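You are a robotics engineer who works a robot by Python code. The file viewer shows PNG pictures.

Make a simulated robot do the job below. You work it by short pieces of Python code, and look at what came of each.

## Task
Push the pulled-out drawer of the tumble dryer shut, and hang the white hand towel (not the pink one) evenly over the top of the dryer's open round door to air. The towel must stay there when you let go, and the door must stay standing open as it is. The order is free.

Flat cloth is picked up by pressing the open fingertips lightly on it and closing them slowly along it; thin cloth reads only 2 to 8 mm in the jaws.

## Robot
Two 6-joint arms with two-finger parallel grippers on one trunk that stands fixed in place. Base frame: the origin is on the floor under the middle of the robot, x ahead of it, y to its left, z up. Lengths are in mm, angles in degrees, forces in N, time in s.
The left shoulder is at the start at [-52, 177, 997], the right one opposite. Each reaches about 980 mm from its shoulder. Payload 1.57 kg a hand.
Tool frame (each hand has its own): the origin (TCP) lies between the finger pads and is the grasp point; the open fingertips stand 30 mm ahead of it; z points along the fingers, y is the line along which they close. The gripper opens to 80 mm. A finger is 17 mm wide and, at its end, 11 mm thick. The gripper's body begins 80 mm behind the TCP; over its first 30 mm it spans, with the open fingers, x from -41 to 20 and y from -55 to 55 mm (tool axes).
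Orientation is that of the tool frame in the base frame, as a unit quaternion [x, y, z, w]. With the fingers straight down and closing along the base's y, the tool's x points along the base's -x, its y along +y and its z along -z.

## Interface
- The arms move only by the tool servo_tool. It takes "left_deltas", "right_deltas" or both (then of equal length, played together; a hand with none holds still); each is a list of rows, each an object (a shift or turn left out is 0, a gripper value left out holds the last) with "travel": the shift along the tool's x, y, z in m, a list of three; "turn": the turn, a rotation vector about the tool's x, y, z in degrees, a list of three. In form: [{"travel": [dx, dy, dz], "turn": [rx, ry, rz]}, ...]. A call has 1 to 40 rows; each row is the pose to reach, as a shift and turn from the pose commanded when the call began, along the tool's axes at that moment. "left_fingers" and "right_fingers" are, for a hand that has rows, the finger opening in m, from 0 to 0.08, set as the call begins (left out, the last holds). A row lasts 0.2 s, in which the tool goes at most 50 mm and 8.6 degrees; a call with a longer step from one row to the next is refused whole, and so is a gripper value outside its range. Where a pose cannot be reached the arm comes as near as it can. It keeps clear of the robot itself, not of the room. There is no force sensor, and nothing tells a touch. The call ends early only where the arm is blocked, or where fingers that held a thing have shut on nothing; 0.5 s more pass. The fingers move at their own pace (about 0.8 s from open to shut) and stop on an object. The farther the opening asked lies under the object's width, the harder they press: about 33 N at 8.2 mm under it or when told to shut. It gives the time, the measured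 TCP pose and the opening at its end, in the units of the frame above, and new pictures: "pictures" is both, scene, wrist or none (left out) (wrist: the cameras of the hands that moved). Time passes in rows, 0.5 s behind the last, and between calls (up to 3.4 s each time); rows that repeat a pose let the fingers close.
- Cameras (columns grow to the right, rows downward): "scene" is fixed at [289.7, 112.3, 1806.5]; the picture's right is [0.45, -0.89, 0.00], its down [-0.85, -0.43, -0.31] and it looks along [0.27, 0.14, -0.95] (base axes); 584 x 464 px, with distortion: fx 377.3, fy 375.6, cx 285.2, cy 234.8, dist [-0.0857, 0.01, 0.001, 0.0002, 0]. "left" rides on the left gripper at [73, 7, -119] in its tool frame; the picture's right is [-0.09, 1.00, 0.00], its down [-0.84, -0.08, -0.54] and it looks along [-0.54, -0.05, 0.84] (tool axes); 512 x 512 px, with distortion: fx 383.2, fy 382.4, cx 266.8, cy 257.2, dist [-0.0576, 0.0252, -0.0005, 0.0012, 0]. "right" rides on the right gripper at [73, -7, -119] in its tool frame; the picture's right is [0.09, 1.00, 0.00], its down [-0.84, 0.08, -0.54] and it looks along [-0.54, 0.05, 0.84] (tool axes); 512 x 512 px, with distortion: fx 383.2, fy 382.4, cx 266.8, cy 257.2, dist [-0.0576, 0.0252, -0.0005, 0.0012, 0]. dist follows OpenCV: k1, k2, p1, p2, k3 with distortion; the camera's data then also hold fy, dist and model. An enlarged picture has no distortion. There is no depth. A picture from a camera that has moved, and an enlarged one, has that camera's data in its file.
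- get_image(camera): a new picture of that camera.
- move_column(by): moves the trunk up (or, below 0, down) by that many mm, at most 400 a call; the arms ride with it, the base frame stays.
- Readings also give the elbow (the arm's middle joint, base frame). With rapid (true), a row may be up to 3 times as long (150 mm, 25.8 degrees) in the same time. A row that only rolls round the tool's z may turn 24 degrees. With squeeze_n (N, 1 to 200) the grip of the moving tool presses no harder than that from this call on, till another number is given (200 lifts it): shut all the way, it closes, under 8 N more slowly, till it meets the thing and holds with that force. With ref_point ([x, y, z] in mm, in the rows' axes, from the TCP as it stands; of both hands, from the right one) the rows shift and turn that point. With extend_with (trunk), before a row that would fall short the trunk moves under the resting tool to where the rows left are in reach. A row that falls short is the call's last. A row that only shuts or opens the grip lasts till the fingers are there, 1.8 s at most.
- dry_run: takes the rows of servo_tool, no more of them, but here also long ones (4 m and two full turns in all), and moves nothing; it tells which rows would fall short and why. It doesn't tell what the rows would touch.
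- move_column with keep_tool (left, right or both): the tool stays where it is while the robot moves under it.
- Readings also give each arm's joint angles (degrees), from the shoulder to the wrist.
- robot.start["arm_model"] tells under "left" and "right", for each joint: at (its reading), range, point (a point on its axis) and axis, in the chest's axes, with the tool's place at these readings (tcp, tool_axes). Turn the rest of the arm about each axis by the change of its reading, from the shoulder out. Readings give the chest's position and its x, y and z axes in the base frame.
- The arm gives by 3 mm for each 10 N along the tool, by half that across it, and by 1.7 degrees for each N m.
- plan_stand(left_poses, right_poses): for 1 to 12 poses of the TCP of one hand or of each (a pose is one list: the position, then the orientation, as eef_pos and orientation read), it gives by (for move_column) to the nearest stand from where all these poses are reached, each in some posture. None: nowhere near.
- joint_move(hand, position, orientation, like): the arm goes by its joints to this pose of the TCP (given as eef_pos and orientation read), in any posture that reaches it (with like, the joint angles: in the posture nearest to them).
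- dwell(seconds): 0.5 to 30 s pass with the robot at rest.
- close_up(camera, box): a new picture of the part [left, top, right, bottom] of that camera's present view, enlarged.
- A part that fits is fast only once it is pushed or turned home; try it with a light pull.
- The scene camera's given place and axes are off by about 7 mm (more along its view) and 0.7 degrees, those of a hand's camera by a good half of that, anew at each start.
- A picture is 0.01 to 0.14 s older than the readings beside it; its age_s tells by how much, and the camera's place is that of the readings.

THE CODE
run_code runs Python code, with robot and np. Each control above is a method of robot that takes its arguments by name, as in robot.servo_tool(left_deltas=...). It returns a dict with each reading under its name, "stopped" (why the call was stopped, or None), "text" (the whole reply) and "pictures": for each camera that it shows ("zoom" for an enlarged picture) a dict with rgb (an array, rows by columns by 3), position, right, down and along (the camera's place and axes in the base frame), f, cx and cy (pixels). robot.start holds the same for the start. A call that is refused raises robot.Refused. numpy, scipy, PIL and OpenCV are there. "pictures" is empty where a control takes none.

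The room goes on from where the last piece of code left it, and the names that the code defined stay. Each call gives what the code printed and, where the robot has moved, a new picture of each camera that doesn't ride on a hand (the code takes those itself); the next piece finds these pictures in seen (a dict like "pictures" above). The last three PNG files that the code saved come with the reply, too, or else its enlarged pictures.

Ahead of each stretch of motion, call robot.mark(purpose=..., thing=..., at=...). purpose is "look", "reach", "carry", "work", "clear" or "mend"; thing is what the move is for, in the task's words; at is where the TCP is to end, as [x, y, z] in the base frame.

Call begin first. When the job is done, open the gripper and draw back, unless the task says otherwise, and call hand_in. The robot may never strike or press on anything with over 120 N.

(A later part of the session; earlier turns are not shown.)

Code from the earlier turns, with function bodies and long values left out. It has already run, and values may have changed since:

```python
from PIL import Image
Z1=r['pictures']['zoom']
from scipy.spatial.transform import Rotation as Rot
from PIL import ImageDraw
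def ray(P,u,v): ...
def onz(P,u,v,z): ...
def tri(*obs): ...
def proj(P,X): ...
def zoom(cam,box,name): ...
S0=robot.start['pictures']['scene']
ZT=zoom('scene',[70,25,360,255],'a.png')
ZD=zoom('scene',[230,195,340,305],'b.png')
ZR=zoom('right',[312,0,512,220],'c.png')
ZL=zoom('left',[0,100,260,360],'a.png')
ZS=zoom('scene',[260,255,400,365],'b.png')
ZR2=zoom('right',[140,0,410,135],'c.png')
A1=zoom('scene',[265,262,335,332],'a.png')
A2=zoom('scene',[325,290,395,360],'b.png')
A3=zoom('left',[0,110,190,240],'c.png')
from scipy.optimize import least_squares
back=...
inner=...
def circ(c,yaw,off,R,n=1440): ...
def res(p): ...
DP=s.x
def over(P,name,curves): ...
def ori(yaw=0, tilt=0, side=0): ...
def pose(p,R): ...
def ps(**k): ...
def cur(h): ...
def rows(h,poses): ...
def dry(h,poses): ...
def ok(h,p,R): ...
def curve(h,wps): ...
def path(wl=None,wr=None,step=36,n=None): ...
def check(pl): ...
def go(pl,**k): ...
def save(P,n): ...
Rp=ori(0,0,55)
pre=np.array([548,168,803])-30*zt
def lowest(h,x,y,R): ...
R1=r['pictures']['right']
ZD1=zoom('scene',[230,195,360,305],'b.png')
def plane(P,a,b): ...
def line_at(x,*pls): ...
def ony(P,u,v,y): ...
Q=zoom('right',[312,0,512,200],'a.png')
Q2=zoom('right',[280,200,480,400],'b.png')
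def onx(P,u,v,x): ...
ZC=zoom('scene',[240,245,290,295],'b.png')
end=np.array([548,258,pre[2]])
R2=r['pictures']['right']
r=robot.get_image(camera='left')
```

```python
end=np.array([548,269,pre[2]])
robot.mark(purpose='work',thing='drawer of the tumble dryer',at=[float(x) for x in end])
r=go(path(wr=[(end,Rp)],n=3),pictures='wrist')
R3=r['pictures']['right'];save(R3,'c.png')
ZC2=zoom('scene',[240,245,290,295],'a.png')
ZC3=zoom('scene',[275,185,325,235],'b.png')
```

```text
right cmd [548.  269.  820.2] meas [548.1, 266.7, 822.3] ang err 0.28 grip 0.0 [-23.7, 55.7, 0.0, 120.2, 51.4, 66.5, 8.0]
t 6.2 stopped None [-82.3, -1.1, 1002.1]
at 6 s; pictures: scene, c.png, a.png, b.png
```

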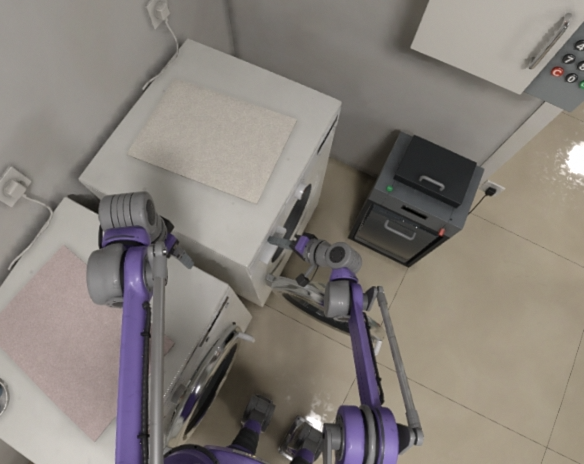

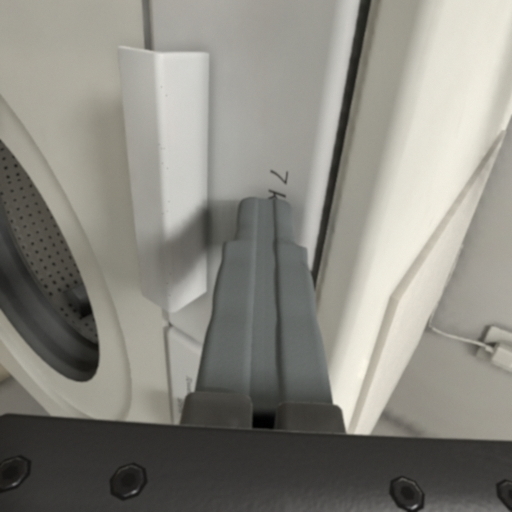

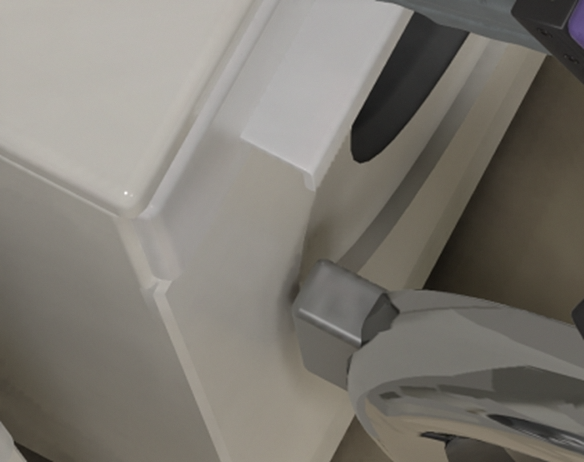

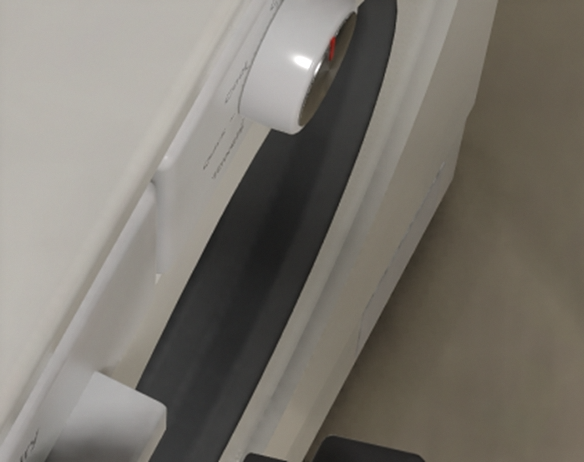

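```python
print('corner bottom',tri((Q2,402,68),(ZT,383,366),(ZL,459,469)),'top',tri((Q2,419,70),(ZT,383,364),(ZL,459,474)))
print(ony(Q2,402,68,359).round(1),ony(Q2,419,70,359).round(1),ony(R3,392,297,359).round(1))
wait=np.array([550,190,935]);Rw=ori(0,15,15)
robot.mark(purpose='clear',thing='drawer of the tumble dryer',at=[float(x) for x in wait])
pl=path(wr=[([548,215,840],Rp),(wait,Rw)]);print(check(pl))
r=go(pl,pictures='wrist');R4=r['pictures']['right']
A=np.array([610,359.]);es=np.array([np.cos(np.radians(4.8)),np.sin(np.radians(4.8))]);el=np.array([-es[1],es[0]])
gA=A+24*es+50*el;RA=ori(3)
robot.mark(purpose='reach',thing='white hand towel',at=[float(gA[0]),float(gA[1]),915.])
pl=path(wl=[([560,413,985],ori(2)),([*gA,915],RA)]);print(check(pl))
r=go(pl,left_fingers=0.07,pictures='wrist');L1=r['pictures']['left'];save(L1,'a.png');save(R4,'b.png')
```

```text
corner bottom (array([608.1, 358.1, 850.6]), [0.3, 0.4, 0.5]) top (array([608. , 358.5, 855.5]), [0.9, 1.4, 0.8])
[608.5 359.  850.8] [607.3 359.  855.8] [607.6 359.  852. ]
every row is in reach
right cmd [550. 190. 935.] meas [549.2, 189.0, 936.8] ang err 0.43 grip 0.0 [-30.7, 34.7, 0.0, 101.9, 1.9, 62.6, 27.1]
t 8.8 stopped None [-82.3, 1.2, 1001.5]
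every row is in reach
left cmd [629.7 410.8 915. ] meas [627.9, 410.3, 916.2] ang err 0.27 grip 70.2 [19.7, 54.9, 0.0, 83.9, 2.8, 82.6, -16.9]
t 11.5 stopped None [-82.3, 1.2, 1001.5]
at 11 s; pictures: scene, a.png, b.png
```

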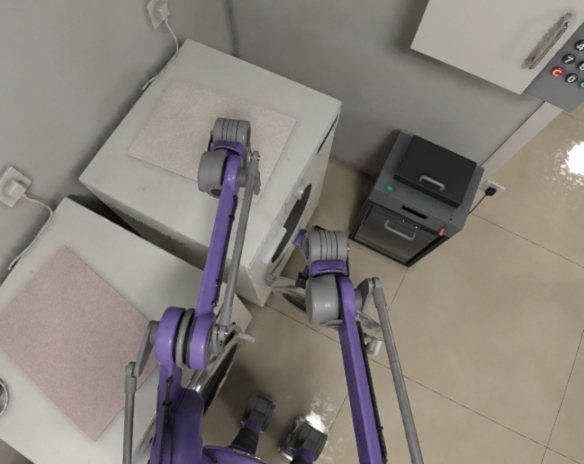

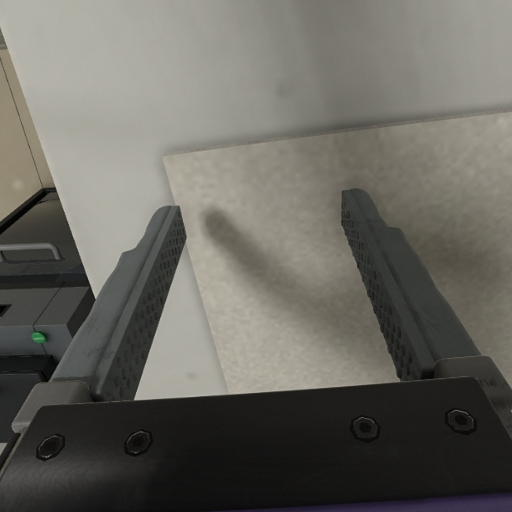

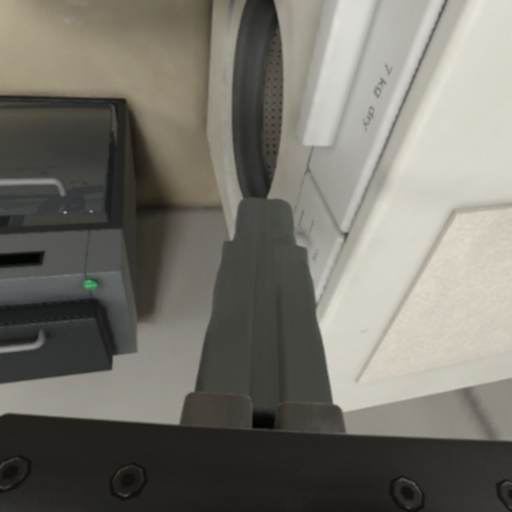

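```python
print(tri((L1,164,158),(ZL,459,474)),tri((L1,164,158),(Q2,419,70),(R4,457,211)),onz(L1,164,158,855).round(1))
def foot(P,p,R,w,name,z=855):
    im=Image.fromarray(P['rgb']);d=ImageDraw.Draw(im)
    for s in(-1,1):
        q=[np.array(p)+R.apply([a,s*b,30]) for a,b in[(-8.5,w/2),(8.5,w/2),(8.5,w/2+11),(-8.5,w/2+11),(-8.5,w/2)]]
        q=np.array(q);q[:,2]=z
        d.line([tuple(x) for x in proj(P,q)],fill='red')
    im.save(name)
foot(L1,[*gA,881],RA,70,'a.png')
Rv=robot.get_image(camera='right')['pictures']['right'];save(Rv,'b.png')
```

```text
(array([615. , 358.1, 847.1]), [0.9, 0.9]) (array([609.5, 362.6, 855.5]), [2.6, 0.6, 2.1]) [612.3 361.4 855. ]
at 11 s; pictures: a.png, b.png
```

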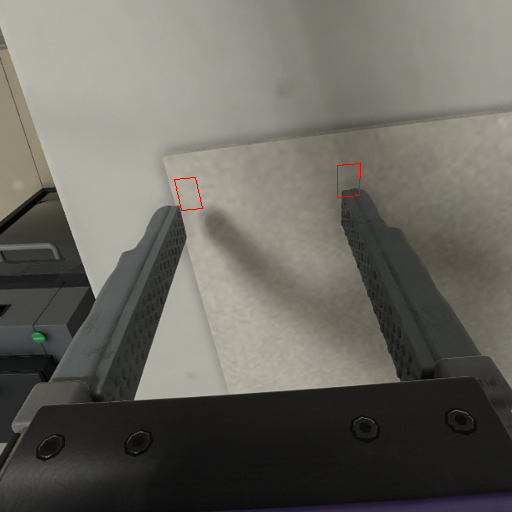

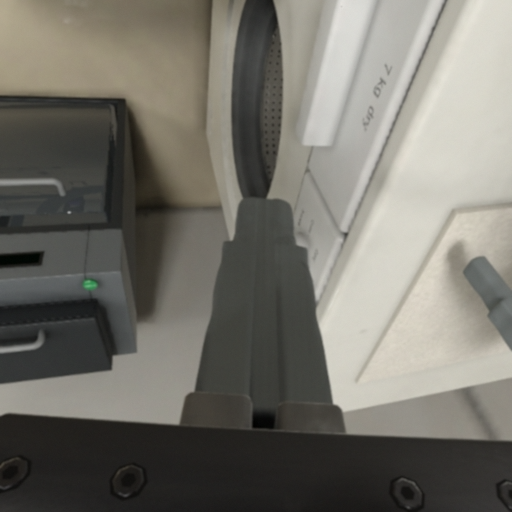

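```python
gA=gA+[3,4];pA=np.array([*gA,880.5])
robot.mark(purpose='reach',thing='white hand towel',at=[float(x) for x in pA])
r=go(path(wl=[(pA,RA)],n=5))
if r['left_eef_pos'][2]>881.8:
    r=go({'left':[(pA,RA)]},left_fingers=0.0,squeeze_n=7,pictures='wrist');save(r['pictures']['left'],'a.png')
else: save(robot.get_image(camera='left')['pictures']['left'],'a.png')
zoom('right',[362,150,512,300],'b.png');
```

```text
left cmd [632.7 414.8 880.5] meas [631.4, 415.2, 884.6] ang err 0.23 grip 70.2 [19.8, 57.1, 0.0, 87.8, 2.7, 82.5, -17.0]
t 12.8 stopped None [-82.5, -0.3, 1001.4]
left cmd [632.7 414.8 880.5] meas [632.9, 415.6, 883.6] ang err 0.31 grip 6.4 [19.9, 56.9, 0.0, 87.8, 2.8, 82.3, -16.8]
t 17.7 stopped None [-82.3, 0.1, 1001.3]
at 18 s; pictures: scene, a.png, b.png
```

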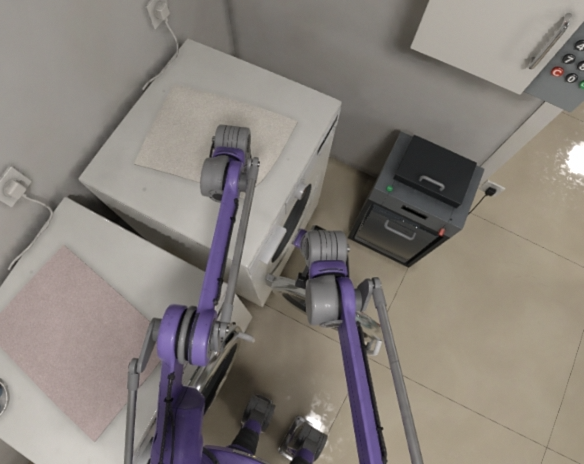

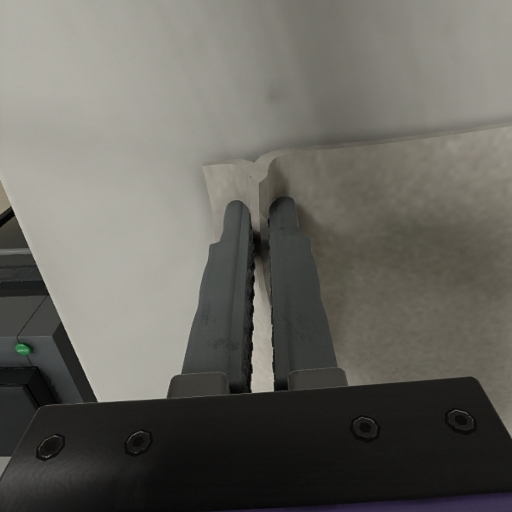

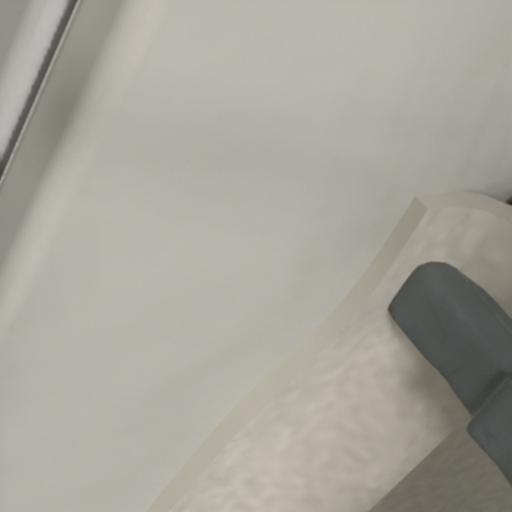

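```python
e1=np.array([440,440,900.])
robot.mark(purpose='carry',thing='white hand towel',at=[float(x) for x in e1])
pl=path(wl=[([610,417,897],ori(2)),(e1,ori(-8))],n=13);print(check(pl))
r=go(pl,left_fingers=0.0,squeeze_n=200,pictures='wrist');L2=r['pictures']['left'];save(L2,'a.png')
ZT2=zoom('scene',[70,70,360,300],'b.png')
Rv=robot.get_image(camera='right')['pictures']['right'];save(Rv,'c.png')
```

```text
every row is in reach
left cmd [440. 440. 900.] meas [439.9, 441.8, 900.1] ang err 0.23 grip 4.6 [29.4, 25.3, 0.0, 112.3, 3.9, 83.2, -37.4]
t 20.7 stopped None [-81.6, -0.1, 1001.4]
at 21 s; pictures: scene, a.png, b.png, c.png
```

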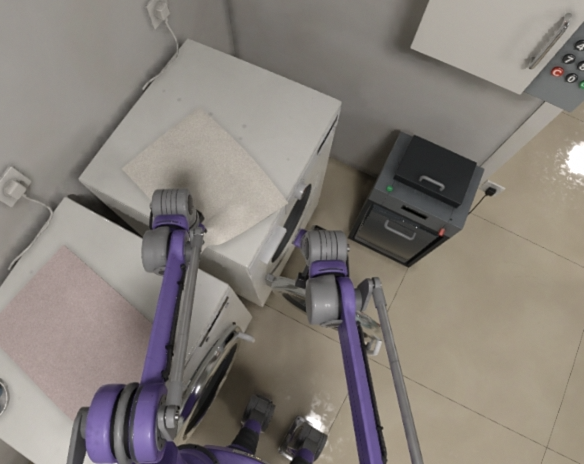

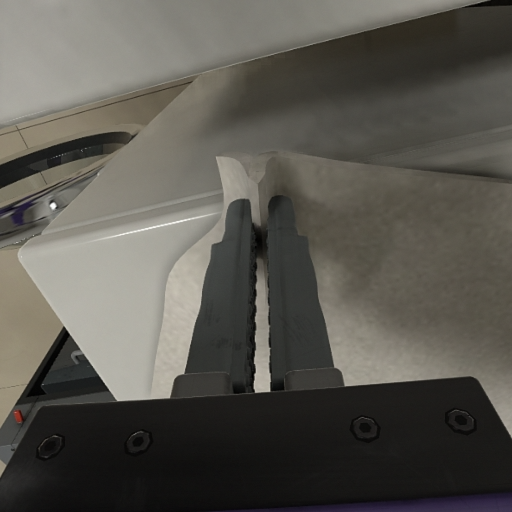

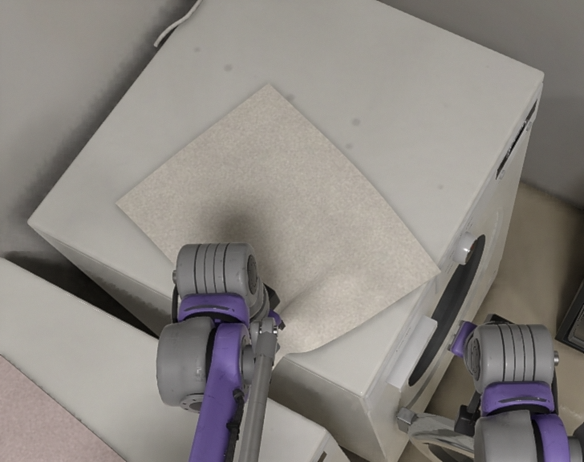

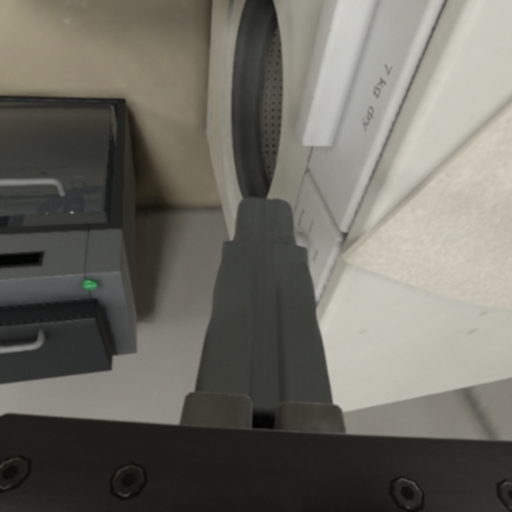

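```python
B=onz(ZT2,440,272,855);print('B',B,tri((ZT2,440,272),(Rv,345,260)))
for n,u in dict(e1=(400,298),e2=(350,330),e3=(315,351),l1=(412,234),l2=(350,158),C=(269,84),D=(116,203)).items(): print(n,onz(ZT2,*u,855).round())
print([onz(Rv,*u,855).round() for u in[(345,260),(400,209),(450,163),(400,279),(480,302)]])
for yaw in(-20,-10,0,10):
    print(yaw,[(t,ok('right',np.array([675,352,852])-30*ori(yaw,t).apply([0,0,1]),ori(yaw,t))) for t in(20,30,40,50)])
for p in([600,350],[570,350],[550,340]):
  for yaw in(-25,-10,0):
    print(p,yaw,[(t,ok('right',np.array([*p,852])-30*ori(yaw,t).apply([0,0,1]),ori(yaw,t))) for t in(0,10,20,30,40)])
```

```text
B [648.07832157 286.0622444  855.        ] (array([647.2, 283.9, 860. ]), [1.6, 1.6])
e1 [587. 318. 855.]
e2 [514. 358. 855.]
e3 [466. 386. 855.]
l1 [683. 349. 855.]
l2 [752. 490. 855.]
C [810. 666. 855.]
D [531. 760. 855.]
[array([654., 287., 855.]), array([603., 312., 855.]), array([565., 331., 855.]), array([687., 351., 855.]), array([745., 482., 855.])]
-20 [(20, False), (30, False), (40, False), (50, False)]
-10 [(20, False), (30, False), (40, False), (50, False)]
0 [(20, False), (30, False), (40, False), (50, True)]
10 [(20, False), (30, False), (40, True), (50, True)]
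[600, 350] -25 [(0, False), (10, False), (20, False), (30, False), (40, False)]
[600, 350] -10 [(0, False), (10, False), (20, False), (30, False), (40, False)]
[600, 350] 0 [(0, False), (10, False), (20, False), (30, True), (40, True)]
[570, 350] -25 [(0, False), (10, False), (20, False), (30, False), (40, False)]
[570, 350] -10 [(0, False), (10, False), (20, False), (30, False), (40, False)]
[570, 350] 0 [(0, False), (10, False), (20, True), (30, True), (40, True)]
[550, 340] -25 [(0, False), (10, False), (20, False), (30, False), (40, False)]
[550, 340] -10 [(0, False), (10, False), (20, True), (30, True), (40, True)]
[550, 340] 0 [(0, False), (10, False), (20, True), (30, True), (40, True)]
at 21 s; pictures: scene
```

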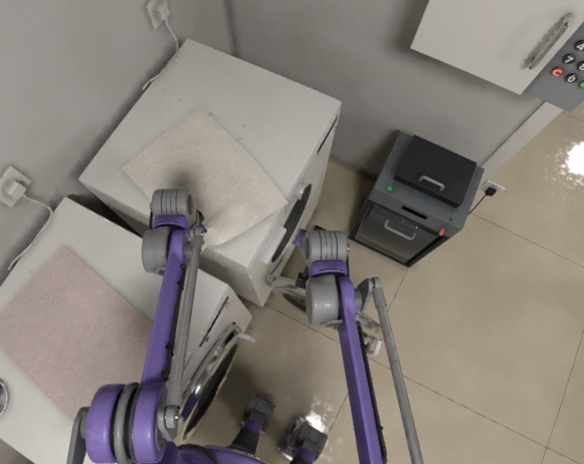

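```python
e2=np.array([355,497,910.])
robot.mark(purpose='carry',thing='white hand towel',at=[float(x) for x in e2])
pl=path(wl=[(e2,ori(-25))],wr=[([535,270,945],ori(-12,16,4))],n=8);print(check(pl))
r=go(pl,right_fingers=0.07,pictures='wrist');L3=r['pictures']['left'];save(L3,'a.png');R5=r['pictures']['right'];save(R5,'c.png')
ZT3=zoom('scene',[70,100,360,330],'b.png')
```

```text
every row is in reach
left cmd [355. 497. 910.] meas [354.5, 498.6, 909.2] ang err 0.07 grip 4.6 [39.9, 19.6, 0.0, 115.6, 5.1, 84.0, -65.3]
right cmd [535. 270. 945.] meas [534.0, 271.6, 945.1] ang err 0.21 grip 70.0 [-41.8, 46.7, 0.0, 91.1, -16.4, 71.7, 55.7]
t 22.8 stopped None [-81.6, -0.1, 1001.4]
at 23 s; pictures: scene, a.png, c.png, b.png
```

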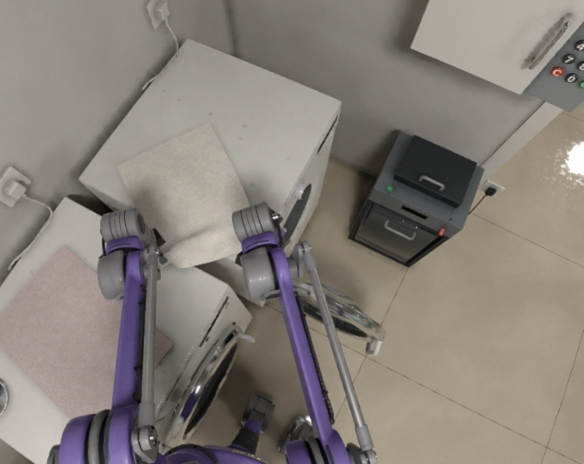

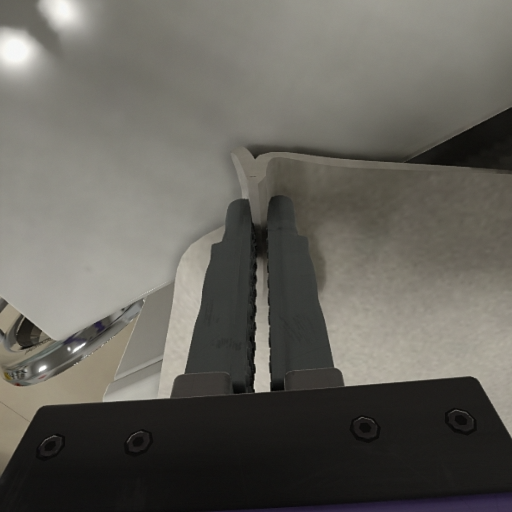

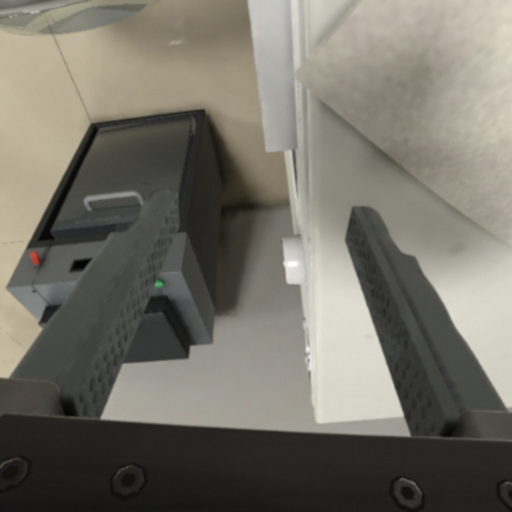

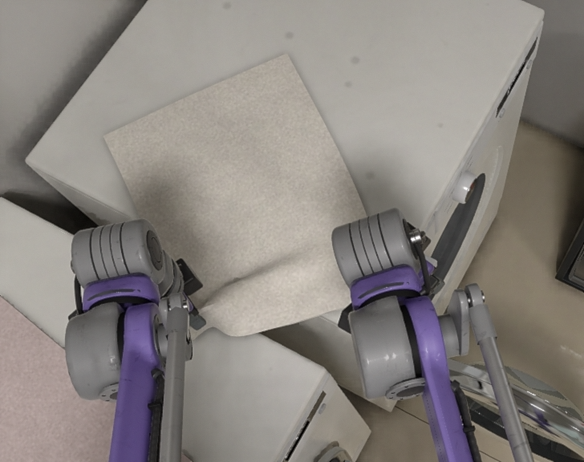

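```python
print([onz(R5,*u,855).round() for u in[(296,75),(330,38),(362,1),(340,116),(400,165),(460,211),(510,245)]])
print([onz(ZT3,*u,855).round() for u in[(335,312),(290,324),(245,336),(368,216),(335,145),(287,54),(105,135)]])
zoom('right',[272,0,512,240],'b.png')
B=onz(R5,296,75,855)[:2]
el2=onz(R5,400,165,855)[:2]-B;el2/=np.linalg.norm(el2);es2=np.array([-el2[1],el2[0]]);print(np.degrees(np.arctan2(el2[1],el2[0])))
gB=B+54*el2+34*es2;print(gB)
for yaw in(-35,-25,-15):
    print(yaw,[(t,ok('right',np.array([*gB,852])-30*ori(yaw,t).apply([0,0,1]),ori(yaw,t))) for t in(0,5,10,15,20,25,30)])
RB=ori(-20,15);foot(R5,np.array([*gB,852])-30*RB.apply([0,0,1]),RB,70,'a.png')
```

```text
[array([510., 288., 855.]), array([495., 304., 855.]), array([481., 317., 855.]), array([534., 310., 855.]), array([569., 347., 855.]), array([612., 394., 855.]), array([652., 443., 855.])]
[array([452., 346., 855.]), array([410., 392., 855.]), array([368., 437., 855.]), array([595., 373., 855.]), array([672., 469., 855.]), array([773., 610., 855.]), array([533., 778., 855.])]
44.63882226523796
[524.07175442 350.47067168]
-35 [(0, False), (5, False), (10, False), (15, False), (20, False), (25, False), (30, False)]
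-25 [(0, False), (5, False), (10, False), (15, False), (20, True), (25, True), (30, True)]
-15 [(0, False), (5, False), (10, False), (15, True), (20, True), (25, True), (30, True)]
at 23 s; pictures: scene, b.png, a.png
```

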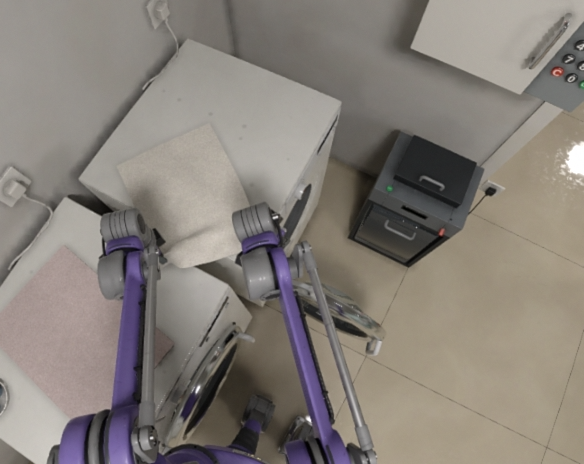

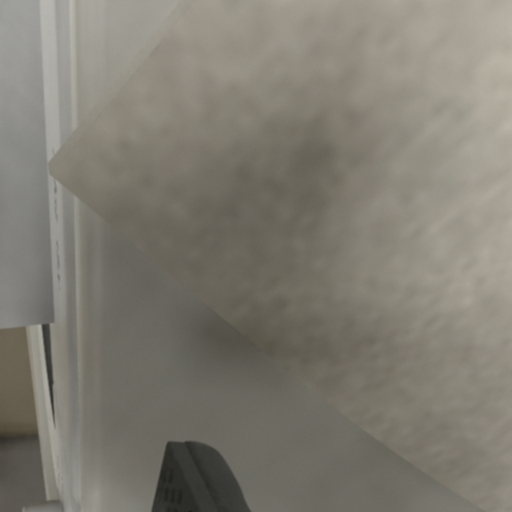

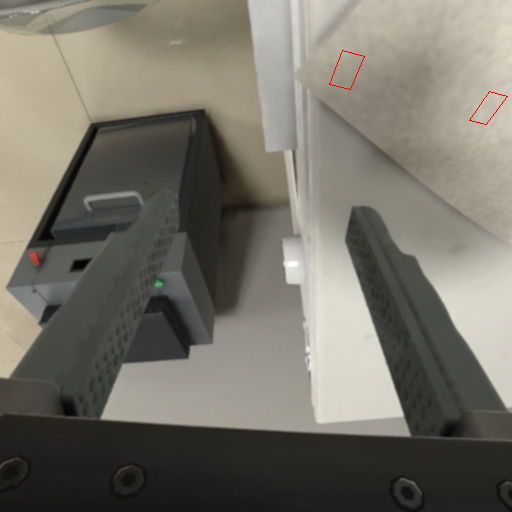

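```python
RB=ori(-21,20);gB=B+55*el2+33*es2
pB=np.array([*gB,852.5])-30*RB.apply([0,0,1])
robot.mark(purpose='reach',thing='white hand towel',at=[float(x) for x in pB])
pl=path(wr=[(pB+[0,-3,32],RB),(pB,RB)],wl=[([361,490,908],ori(-31)),([363,488,908],ori(-33))],n=10);c=check(pl);print(c)
if c.startswith('every'):
    r=go(pl,pictures='wrist');save(r['pictures']['right'],'b.png')
    if r['right_eef_pos'][2]>pB[2]+1.2:
        r=go({'right':[(pB,RB)]},right_fingers=0.0,squeeze_n=7,pictures='wrist');save(r['pictures']['right'],'a.png')
```

```text
every row is in reach
left cmd [363. 488. 908.] meas [360.9, 487.4, 908.5] ang err 0.16 grip 4.6 [38.4, 19.6, 0.0, 115.6, 4.8, 83.8, -71.6]
right cmd [515.9 354.1 880.7] meas [516.7, 354.5, 884.6] ang err 0.14 grip 70.0 [-49.2, 69.7, 0.0, 82.3, -25.1, 78.5, 73.2]
t 25.1 stopped None [-81.9, -0.5, 1001.5]
right cmd [515.9 354.1 880.7] meas [516.2, 354.8, 884.5] ang err 0.39 grip 8.7 [-49.4, 69.2, 0.0, 83.0, -25.5, 78.4, 73.3]
t 30.3 stopped None [-82.1, -0.5, 1001.4]
at 30 s; pictures: scene, b.png, a.png
```

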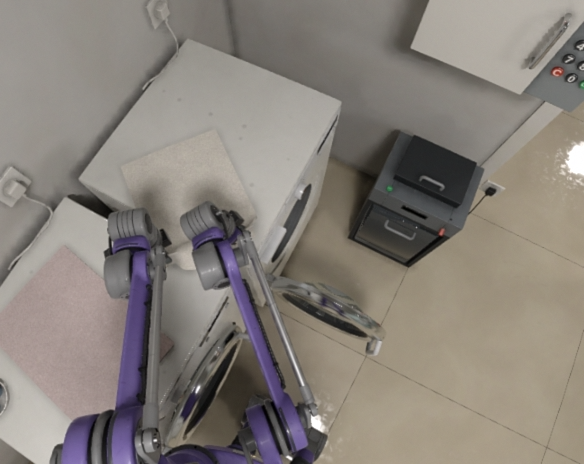

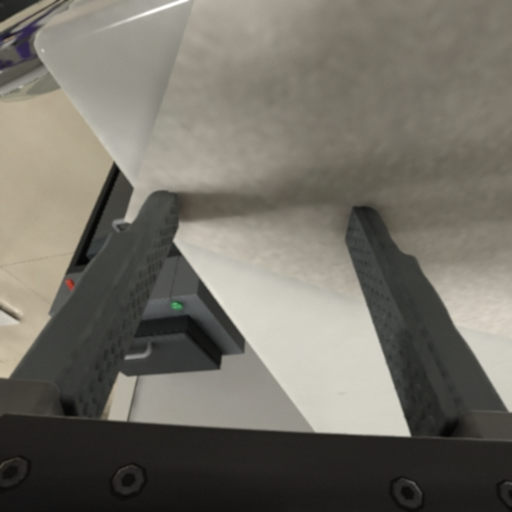

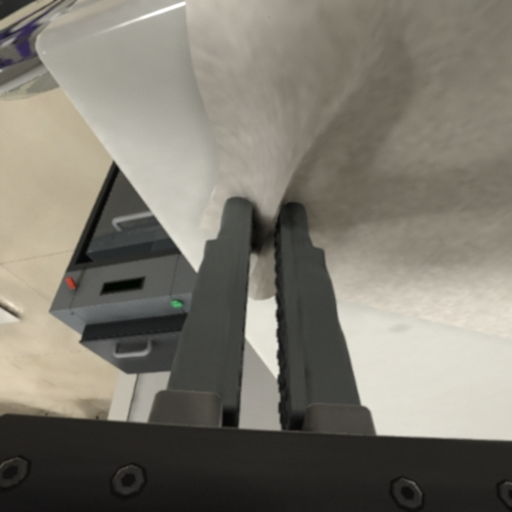

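```python
def pair(mid,z,ang,RL,RR,w=208):
    e=np.array([np.cos(np.radians(ang)),np.sin(np.radians(ang)),0])*w/2;m=np.array([*mid,z],float)
    return (m-e-30*RL.apply([0,0,1]),RL),(m+e-30*RR.apply([0,0,1]),RR)
W=[pair((446,415),930,-42,ori(-35),ori(-23,16)),
   pair((462,360),1090,-56,ori(-49,-2),ori(-38,7)),
   pair((450,220),1160,-78,ori(-71,-5),ori(-63,-3)),
   pair((425,63),1060,-90,ori(-85,-7),ori(-80,-7))]
pl=path(wl=[w[0] for w in W],wr=[w[1] for w in W],step=30);c=check(pl);print(len(pl['left']),c)
tip=lambda q:q[0]+30*q[1].apply([0,0,1])
print([round(np.linalg.norm(tip(a)-tip(b))) for a,b in zip(pl['left'],pl['right'])])
if c.startswith('every'):
    robot.mark(purpose='carry',thing='white hand towel',at=[float(x) for x in W[-1][1][0]])
    r=go(pl,left_fingers=0.0,right_fingers=0.0,squeeze_n=200,pictures='wrist')
    L6=r['pictures']['left'];R6=r['pictures']['right'];save(L6,'a.png');save(R6,'b.png');zoom('scene',[200,200,450,400],'c.png')
```

```text
24 right hand would fall short: row 2, 3, 4, 5, 6, 7, 8, 9, 10, 11, 12, 13, 14, 15 (row 2: the arm is stretched; short by 8.0 mm and 0.0 degrees; another posture of the arm reaches the last pose; with extend_with the robot looks for a place from which the rows are in reach)
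[213, 212, 209, 208, 206, 205, 205, 205, 206, 208, 209, 208, 207, 207, 207, 208, 209, 210, 211, 211, 210, 209, 209, 208]
at 30 s; pictures: scene
```

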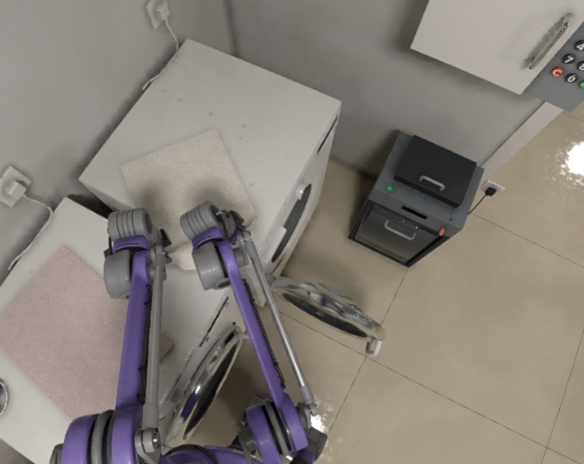

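```python
W=[pair((425,395),930,-45,ori(-38),ori(-23,20)),
   pair((408,312),1070,-60,ori(-53,-2),ori(-39,12)),
   pair((408,195),1140,-79,ori(-72,-5),ori(-63,0),206),
   pair((425,63),1070,-90,ori(-85,-7),ori(-80,-7))]
pl=path(wl=[w[0] for w in W],wr=[w[1] for w in W],step=28);c=check(pl);print(len(pl['left']),c)
print([round(np.linalg.norm(tip(a)-tip(b))) for a,b in zip(pl['left'],pl['right'])])
if c.startswith('every'):
    robot.mark(purpose='carry',thing='white hand towel',at=[float(x) for x in W[-1][1][0]])
    r=go(pl,left_fingers=0.0,right_fingers=0.0,squeeze_n=200,pictures='wrist')
    L6=r['pictures']['left'];R6=r['pictures']['right'];save(L6,'a.png');save(R6,'b.png');Z6=zoom('scene',[200,200,450,400],'c.png')
```

```text
23 every row is in reach
[213, 212, 210, 208, 206, 205, 205, 206, 206, 207, 208, 207, 206, 205, 205, 206, 207, 208, 208, 208, 208, 208, 208]
left cmd [ 425.3  163.4 1099.8] meas [425.1, 162.3, 1098.0] ang err 0.2 grip 4.6 [-5.3, 3.1, 0.0, 82.7, -7.7, 83.5, -78.6]
right cmd [ 425.6  -44.6 1099.8] meas [424.4, -43.9, 1099.8] ang err 0.23 grip 5.2 [-13.8, 5.3, 0.0, 82.2, 5.0, 81.8, 93.0]
t 35.5 stopped None [-81.6, -0.1, 1001.4]
at 36 s; pictures: scene, a.png, b.png, c.png
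```

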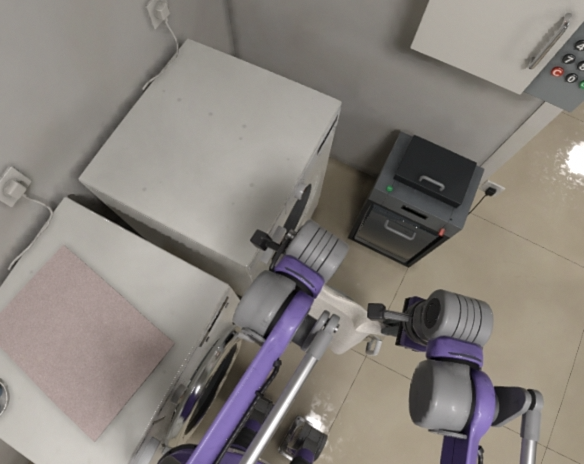

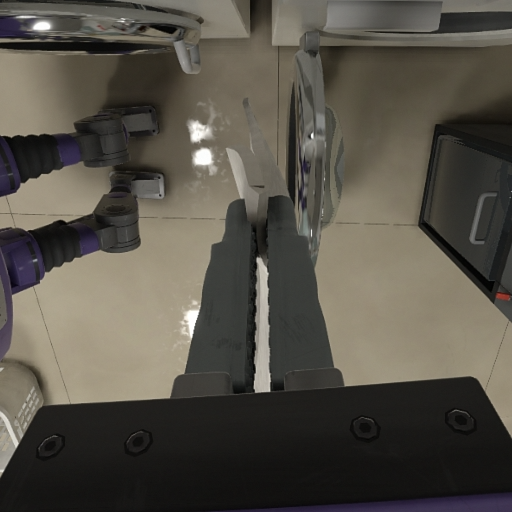

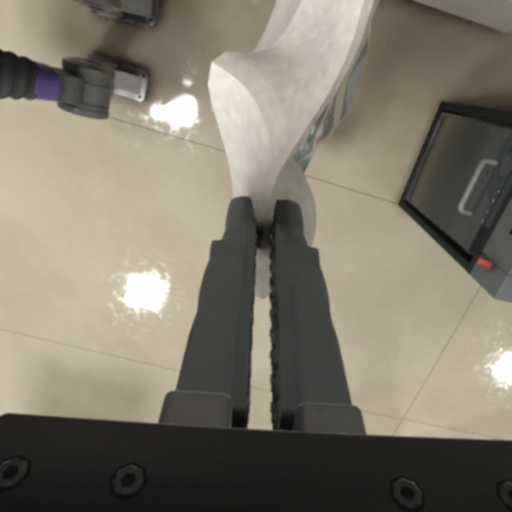

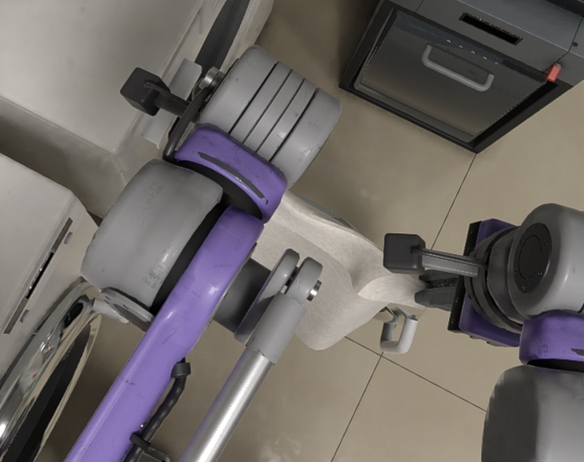

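```python
ZL6=zoom('left',[190,20,400,280],'a.png')
print('bottom corners',onz(Z6,318,350,740).round(),onz(L6,245,98,740).round())
print('hinge top corner',tri((ZC2,299,306),(R1,86,20)),tri((ZC2,325,261),(R1,88,44)))
print('hinge',[ony(R1,*u,300).round() for u in[(86,20),(88,44)]],[ony(ZC2,*u,300).round() for u in[(297,308),(325,261),(305,365)]])
# drum opening
for yy in(295,305):
    pts=np.array([ony(R1,*u,yy) for u in[(60,96),(40,115),(33,150),(38,200),(60,255),(100,302),(150,329),(178,318),(110,116),(140,147)]])[:,[0,2]]
    s=least_squares(lambda p:np.linalg.norm(pts-p[:2],axis=1)-p[2],[730,460,170]);print(yy,s.x.round(),s.fun.round())
cur_=[(circ(DP[:3],DP[3],0,DP[4]),'red'),(circ(DP[:3],DP[3],-DP[5],DP[6]),'lime')]
over(ZL6,'b.png',cur_);over(L2,'c.png',cur_)
```

```text
bottom corners [356. -15. 740.] [395. 196. 740.]
hinge top corner (array([492. , 292. , 495.1]), [0.4, 0.4]) (array([512.5, 291.5, 493.9]), [0.1, 0.1])
hinge [array([492., 300., 482.]), array([514., 300., 480.])] [array([500., 300., 440.]), array([523., 300., 432.]), array([496., 300., 333.])]
295 [733. 459. 162.] [ 1. -2. -5.  3.  8. -6. -2.  3. -0.  1.]
305 [743. 442. 169.] [ 1. -2. -5.  3.  8. -7. -2.  3. -0.  2.]
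at 39 s; pictures: a.png, b.png, c.png
```

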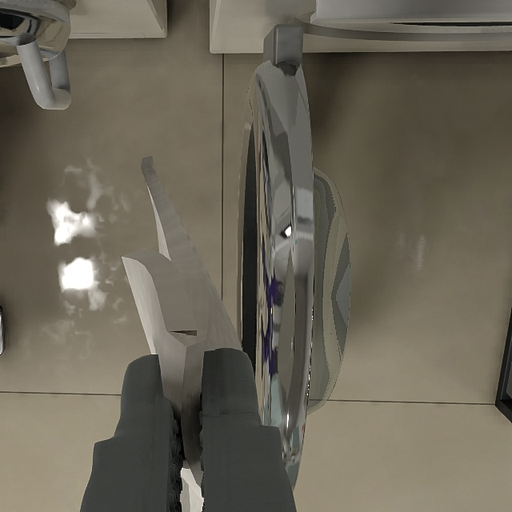

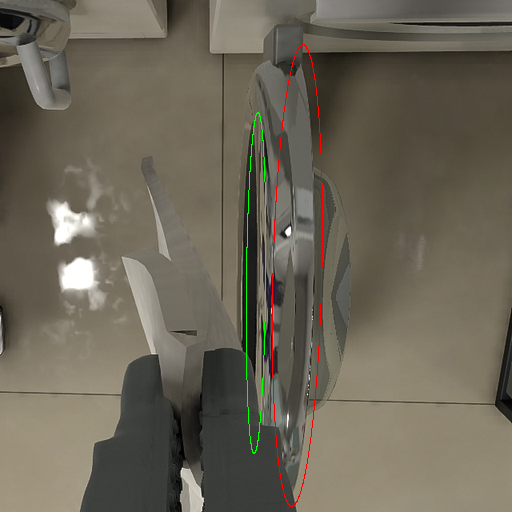

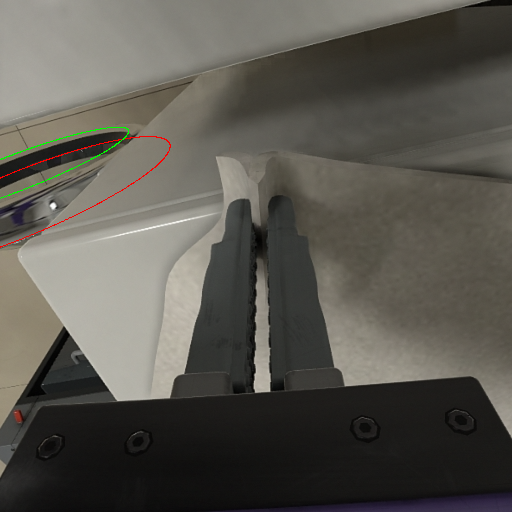

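```python
grp={}
for g,Ps in enumerate(([S0,Z1,ZT,ZD,ZS,A1,A2,ZC,ZC2,ZD1,Z6],[L0,ZL,A3,L1,L2,L6,ZL6],[ZR,ZR2,R1,Q2,R4,R5,R6])):
    for P in Ps: grp[id(P)]=g
def adj(P,b,g=None):
    b=b[6*(grp[id(P)] if g is None else g):][:6]
    M=np.stack([P['right'],P['down'],P['along']],1);M2=M@Rot.from_rotvec(b[3:],degrees=True).as_matrix()
    Q=dict(P);Q['position']=np.array(P['position'])+M@b[:3];Q['right'],Q['down'],Q['along']=M2.T;return Q
PT=[([(ZT,383,364),(ZL,459,474),(L1,164,158),(Q2,419,70),(R4,457,211)],854.5),
([(ZD,424,207),(ZR,157,360)],None),([(ZD,349,354),(ZR,213,124),(R1,195,49)],None),([(ZD,316,339),(ZR,265,128),(R1,240,50)],None),
([(ZD,268,334),(ZR,374,86),(ZL,179,266)],None),([(ZD,381,117),(ZR,261,449)],None),
([(ZS,441,421),(ZR2,69,35),(ZL,95,25)],0),
([(ZS,252,215),(ZL,88,173),(ZR2,316,67)],None),
([(ZC2,299,306),(R1,86,20),(ZL6,276,26)],None),([(ZC2,325,261),(R1,88,44),(ZL6,302,26)],None),
([(ZT,457,202),(R4,358,382)],854.5)]
def adjres(x,show=False):
    b=x[:18];p=x[18:];r=list(b/np.array([6,6,10,.6,.6,.6]+[3.5,3.5,5,.35,.35,.35]*2))
    for obs,z in PT:
        Qs=[(adj(P,b),u,v) for P,u,v in obs];rs=[ray(*o) for o in Qs]
        X0=tri(*obs)[0];Am=np.zeros((3,3));bb=np.zeros(3);ws=[1/(0.5+0.0015*np.linalg.norm(X0-o)) for o,d in rs]
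        for (o,d),w in zip(rs,ws):
            M=(np.eye(3)-np.outer(d,d))*w*w;Am+=M;bb+=M@o
        if z is not None: Am[2,2]+=1;bb[2]+=z
        X=np.linalg.solve(Am,bb)
        for (o,d),w in zip(rs,ws): r+=list(np.cross(X-o,d)*w)
        if z is not None: r.append(X[2]-z)
        if show: print(X.round(1),[round(float(np.linalg.norm(np.cross(X-o,d))),1) for o,d in rs])
    for S,off,R in((back2,0,p[4]),(inner2,-p[5],p[6])):
        C=circ(p[:3],p[3],off,R,720)
        for P,pts in S:
            q=proj(adj(P,b),C)
            for u in pts:
                d=np.linalg.norm(q-u,axis=1);i=min(d.argmin(),len(q)-2)
                t=q[i+1]-q[i];t/=np.linalg.norm(t);w=np.array(u)-q[i]
                r.append((t[0]*w[1]-t[1]*w[0])/P['f']*np.linalg.norm(C[i]-P['position'])/2.5)
    return np.array(r)
back2=back+[(ZL6,[(303,72),(309,115),(313,175),(314,240),(311,350),(304,440)])]
inner2=inner+[(ZL6,[(249,130),(243,220),(243,310)])]
s=least_squares(adjres,np.r_[np.zeros(18),505,50,455,0,220,37,180],x_scale=np.r_[[3,3,3,.3,.3,.3]*3,10,10,10,.03,10,10,10],loss='soft_l1',jac='3-point')
BI=s.x[:18];DP2=s.x[18:];print(BI.round(2),DP2.round(2),np.degrees(DP2[3]));f=adjres(s.x,True);print((f[-49:]*2.5).round(1))
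cur_=[(circ(DP2[:3],DP2[3],0,DP2[4]),'red'),(circ(DP2[:3],DP2[3],-DP2[5],DP2[6]),'lime')]
over(adj(ZL6,BI),'b.png',cur_);over(adj(ZS,BI),'c.png',cur_);over(adj(A3,BI),'a.png',cur_)
```

```text
[ -4.65   3.54 -11.07   0.35   0.26  -0.69   1.49   0.17  -7.55   0.11
   0.47   0.29   0.55   1.65   5.68   0.27   0.05  -0.02] [5.1495e+02 4.8710e+01 4.4205e+02 1.0000e-02 2.2454e+02 3.6330e+01
 1.7203e+02] 0.47470099075775635
[610.1 362.7 854.1] [2.0, 0.3, 0.3, 0.1, 0.5]
[611.9 171.4 758.2] [0.6, 0.2]
[491.5 170.  761.5] [1.4, 0.4, 0.2]
[491.2 195.1 764.4] [0.2, 0.3, 0.1]
[469.  219.4 815.3] [0.8, 0.2, 0.1]
[638.3 222.  814.8] [0.8, 0.3]
[ 463.7 -231.8    0. ] [3.2, 0.6, 2.4]
[471.1  76.6 639.9] [0.5, 0.5, 0.4]
[493.3 290.2 502.1] [1.5, 0.4, 1.3]
[514.3 290.1 500.6] [1.0, 0.2, 0.2]
[909.7 391.7 854.7] [0.7, 0.6]
[ 1.5 -0.  -2.1 -3.7 -2.  -0.9  1.3  0.8 -1.3 -0.4  0.1  0.  -0.6 -3.6
  0.8  0.5  1.1 -1.4 -1.   1.3  0.8  0.  -0.1  0.1 -0.   0.2  0.6  0.3
 -2.9 -3.8 -8.  -5.8  1.4 -2.2  2.7 -1.   0.6  3.3  2.6  0.2  1.2  0.
 -0.3  0.3  4.4  7.6  0.9  0.5  1.9]
at 39 s; pictures: b.png, c.png, a.png
```

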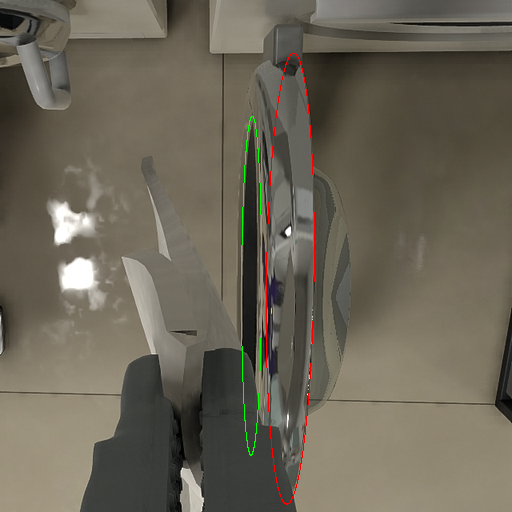

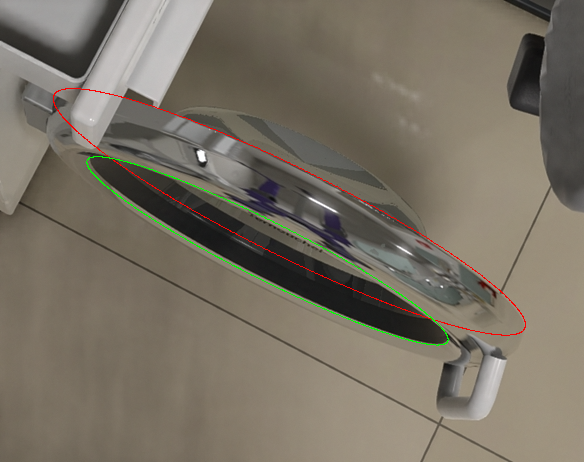

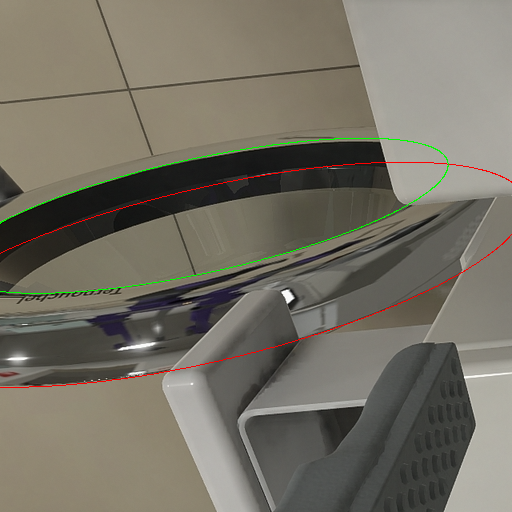

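```python
Z7=zoom('scene',[300,270,420,365],'a.png');ZR7=zoom('right',[160,0,420,300],'b.png');ZL7=zoom('left',[190,80,350,240],'c.png')
print(proj(Z7,[[425,-90,740],[425,-90,1070],[425,-41,1070],[425,60,1070],[425,60,740]]).round())
print(proj(ZR7,[[425,-90,740],[425,-90,1070],[425,-41,1070],[425,20,1070],[425,60,740],[356,-15,740]]).round())
print([onz(ZL6,*u,740).round() for u in[(150,160),(165,200),(200,260),(238,345)]])
```

```text
[[352. 354.]
 [538. 331.]
 [424. 274.]
 [195. 159.]
 [116. 234.]]
[[197. 280.]
 [178. 521.]
 [223. 367.]
 [297. 113.]
 [254.  58.]
 [128. 148.]]
[array([390., 194., 740.]), array([399., 171., 740.]), array([421., 134., 740.]), array([446.,  78., 740.])]
at 39 s; pictures: a.png, b.png, c.png
```

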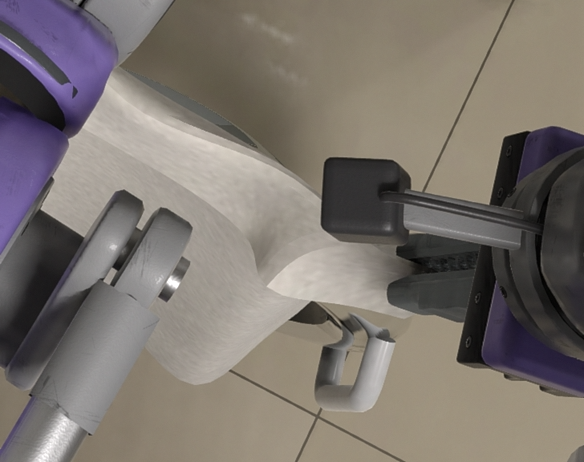

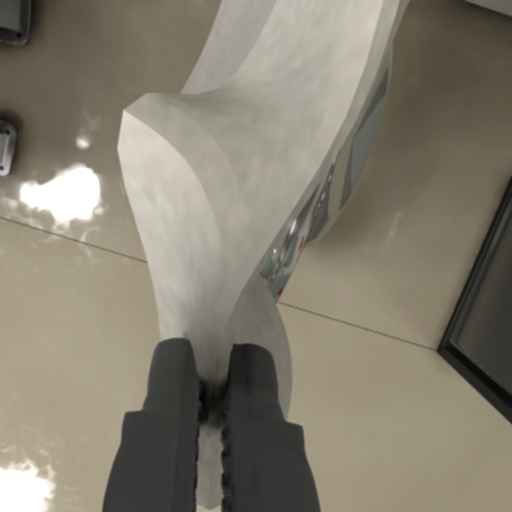

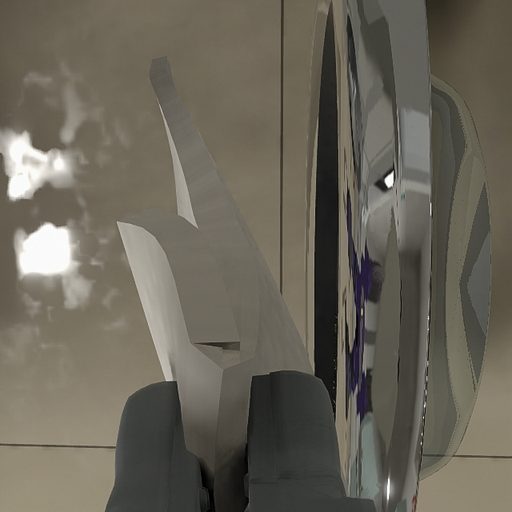

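```python
a7=adj(Z7,BI,0);r7=adj(ZR7,BI,2);l7=adj(ZL7,BI,1)
print('flap tip',tri((a7,268,287),(r7,125,110)))
im=Image.fromarray(ZR7['rgb']);d=ImageDraw.Draw(im);im2=Image.fromarray(ZL7['rgb']);d2=ImageDraw.Draw(im2)
for u,col in(((320,190),'red'),((255,148),'lime'),((170,115),'blue'),((118,72),'yellow'),((200,384),'magenta'),((150,350),'cyan'),((200,192),'black')):
    X=np.array([onz(a7,*u,z) for z in range(700,1101,50)]);print(u,X[[1,4,6,7,8]].round().tolist())
    for dd,P in((d,r7),(d2,l7)):
        q=proj(P,X);dd.line([tuple(x) for x in q],fill=col)
        for x,z in zip(q,X[:,2]): dd.ellipse([x[0]-2,x[1]-2,x[0]+2,x[1]+2],fill=col);dd.text(tuple(x+3),str(round(z)),fill=col)
im.resize((1024,1024)).save('a.png');im2.save('b.png')
g=Z7['rgb'].astype(float);Image.fromarray(np.clip((g-110)*2.4,0,255).astype('uint8')).resize((1168,924),Image.BICUBIC).save('c.png')
```

```text
flap tip (array([ 391.7,    9.2, 1073. ]), [1.7, 1.7])
(320, 190) [[506.0, -38.0, 750.0], [474.0, -17.0, 900.0], [453.0, -3.0, 1000.0], [443.0, 4.0, 1050.0], [432.0, 11.0, 1100.0]]
(255, 148) [[511.0, 6.0, 750.0], [478.0, 21.0, 900.0], [457.0, 31.0, 1000.0], [446.0, 36.0, 1050.0], [435.0, 41.0, 1100.0]]
(170, 115) [[505.0, 59.0, 750.0], [474.0, 67.0, 900.0], [453.0, 72.0, 1000.0], [442.0, 75.0, 1050.0], [432.0, 77.0, 1100.0]]
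(118, 72) [[514.0, 98.0, 750.0], [481.0, 100.0, 900.0], [460.0, 102.0, 1000.0], [449.0, 103.0, 1050.0], [438.0, 103.0, 1100.0]]
(200, 384) [[373.0, -21.0, 750.0], [360.0, -2.0, 900.0], [352.0, 10.0, 1000.0], [347.0, 17.0, 1050.0], [343.0, 23.0, 1100.0]]
(150, 350) [[377.0, 12.0, 750.0], [363.0, 26.0, 900.0], [355.0, 36.0, 1000.0], [350.0, 41.0, 1050.0], [346.0, 45.0, 1100.0]]
(200, 192) [[472.0, 24.0, 750.0], [445.0, 37.0, 900.0], [427.0, 45.0, 1000.0], [418.0, 49.0, 1050.0], [409.0, 53.0, 1100.0]]
at 39 s; pictures: a.png, b.png, c.png
```

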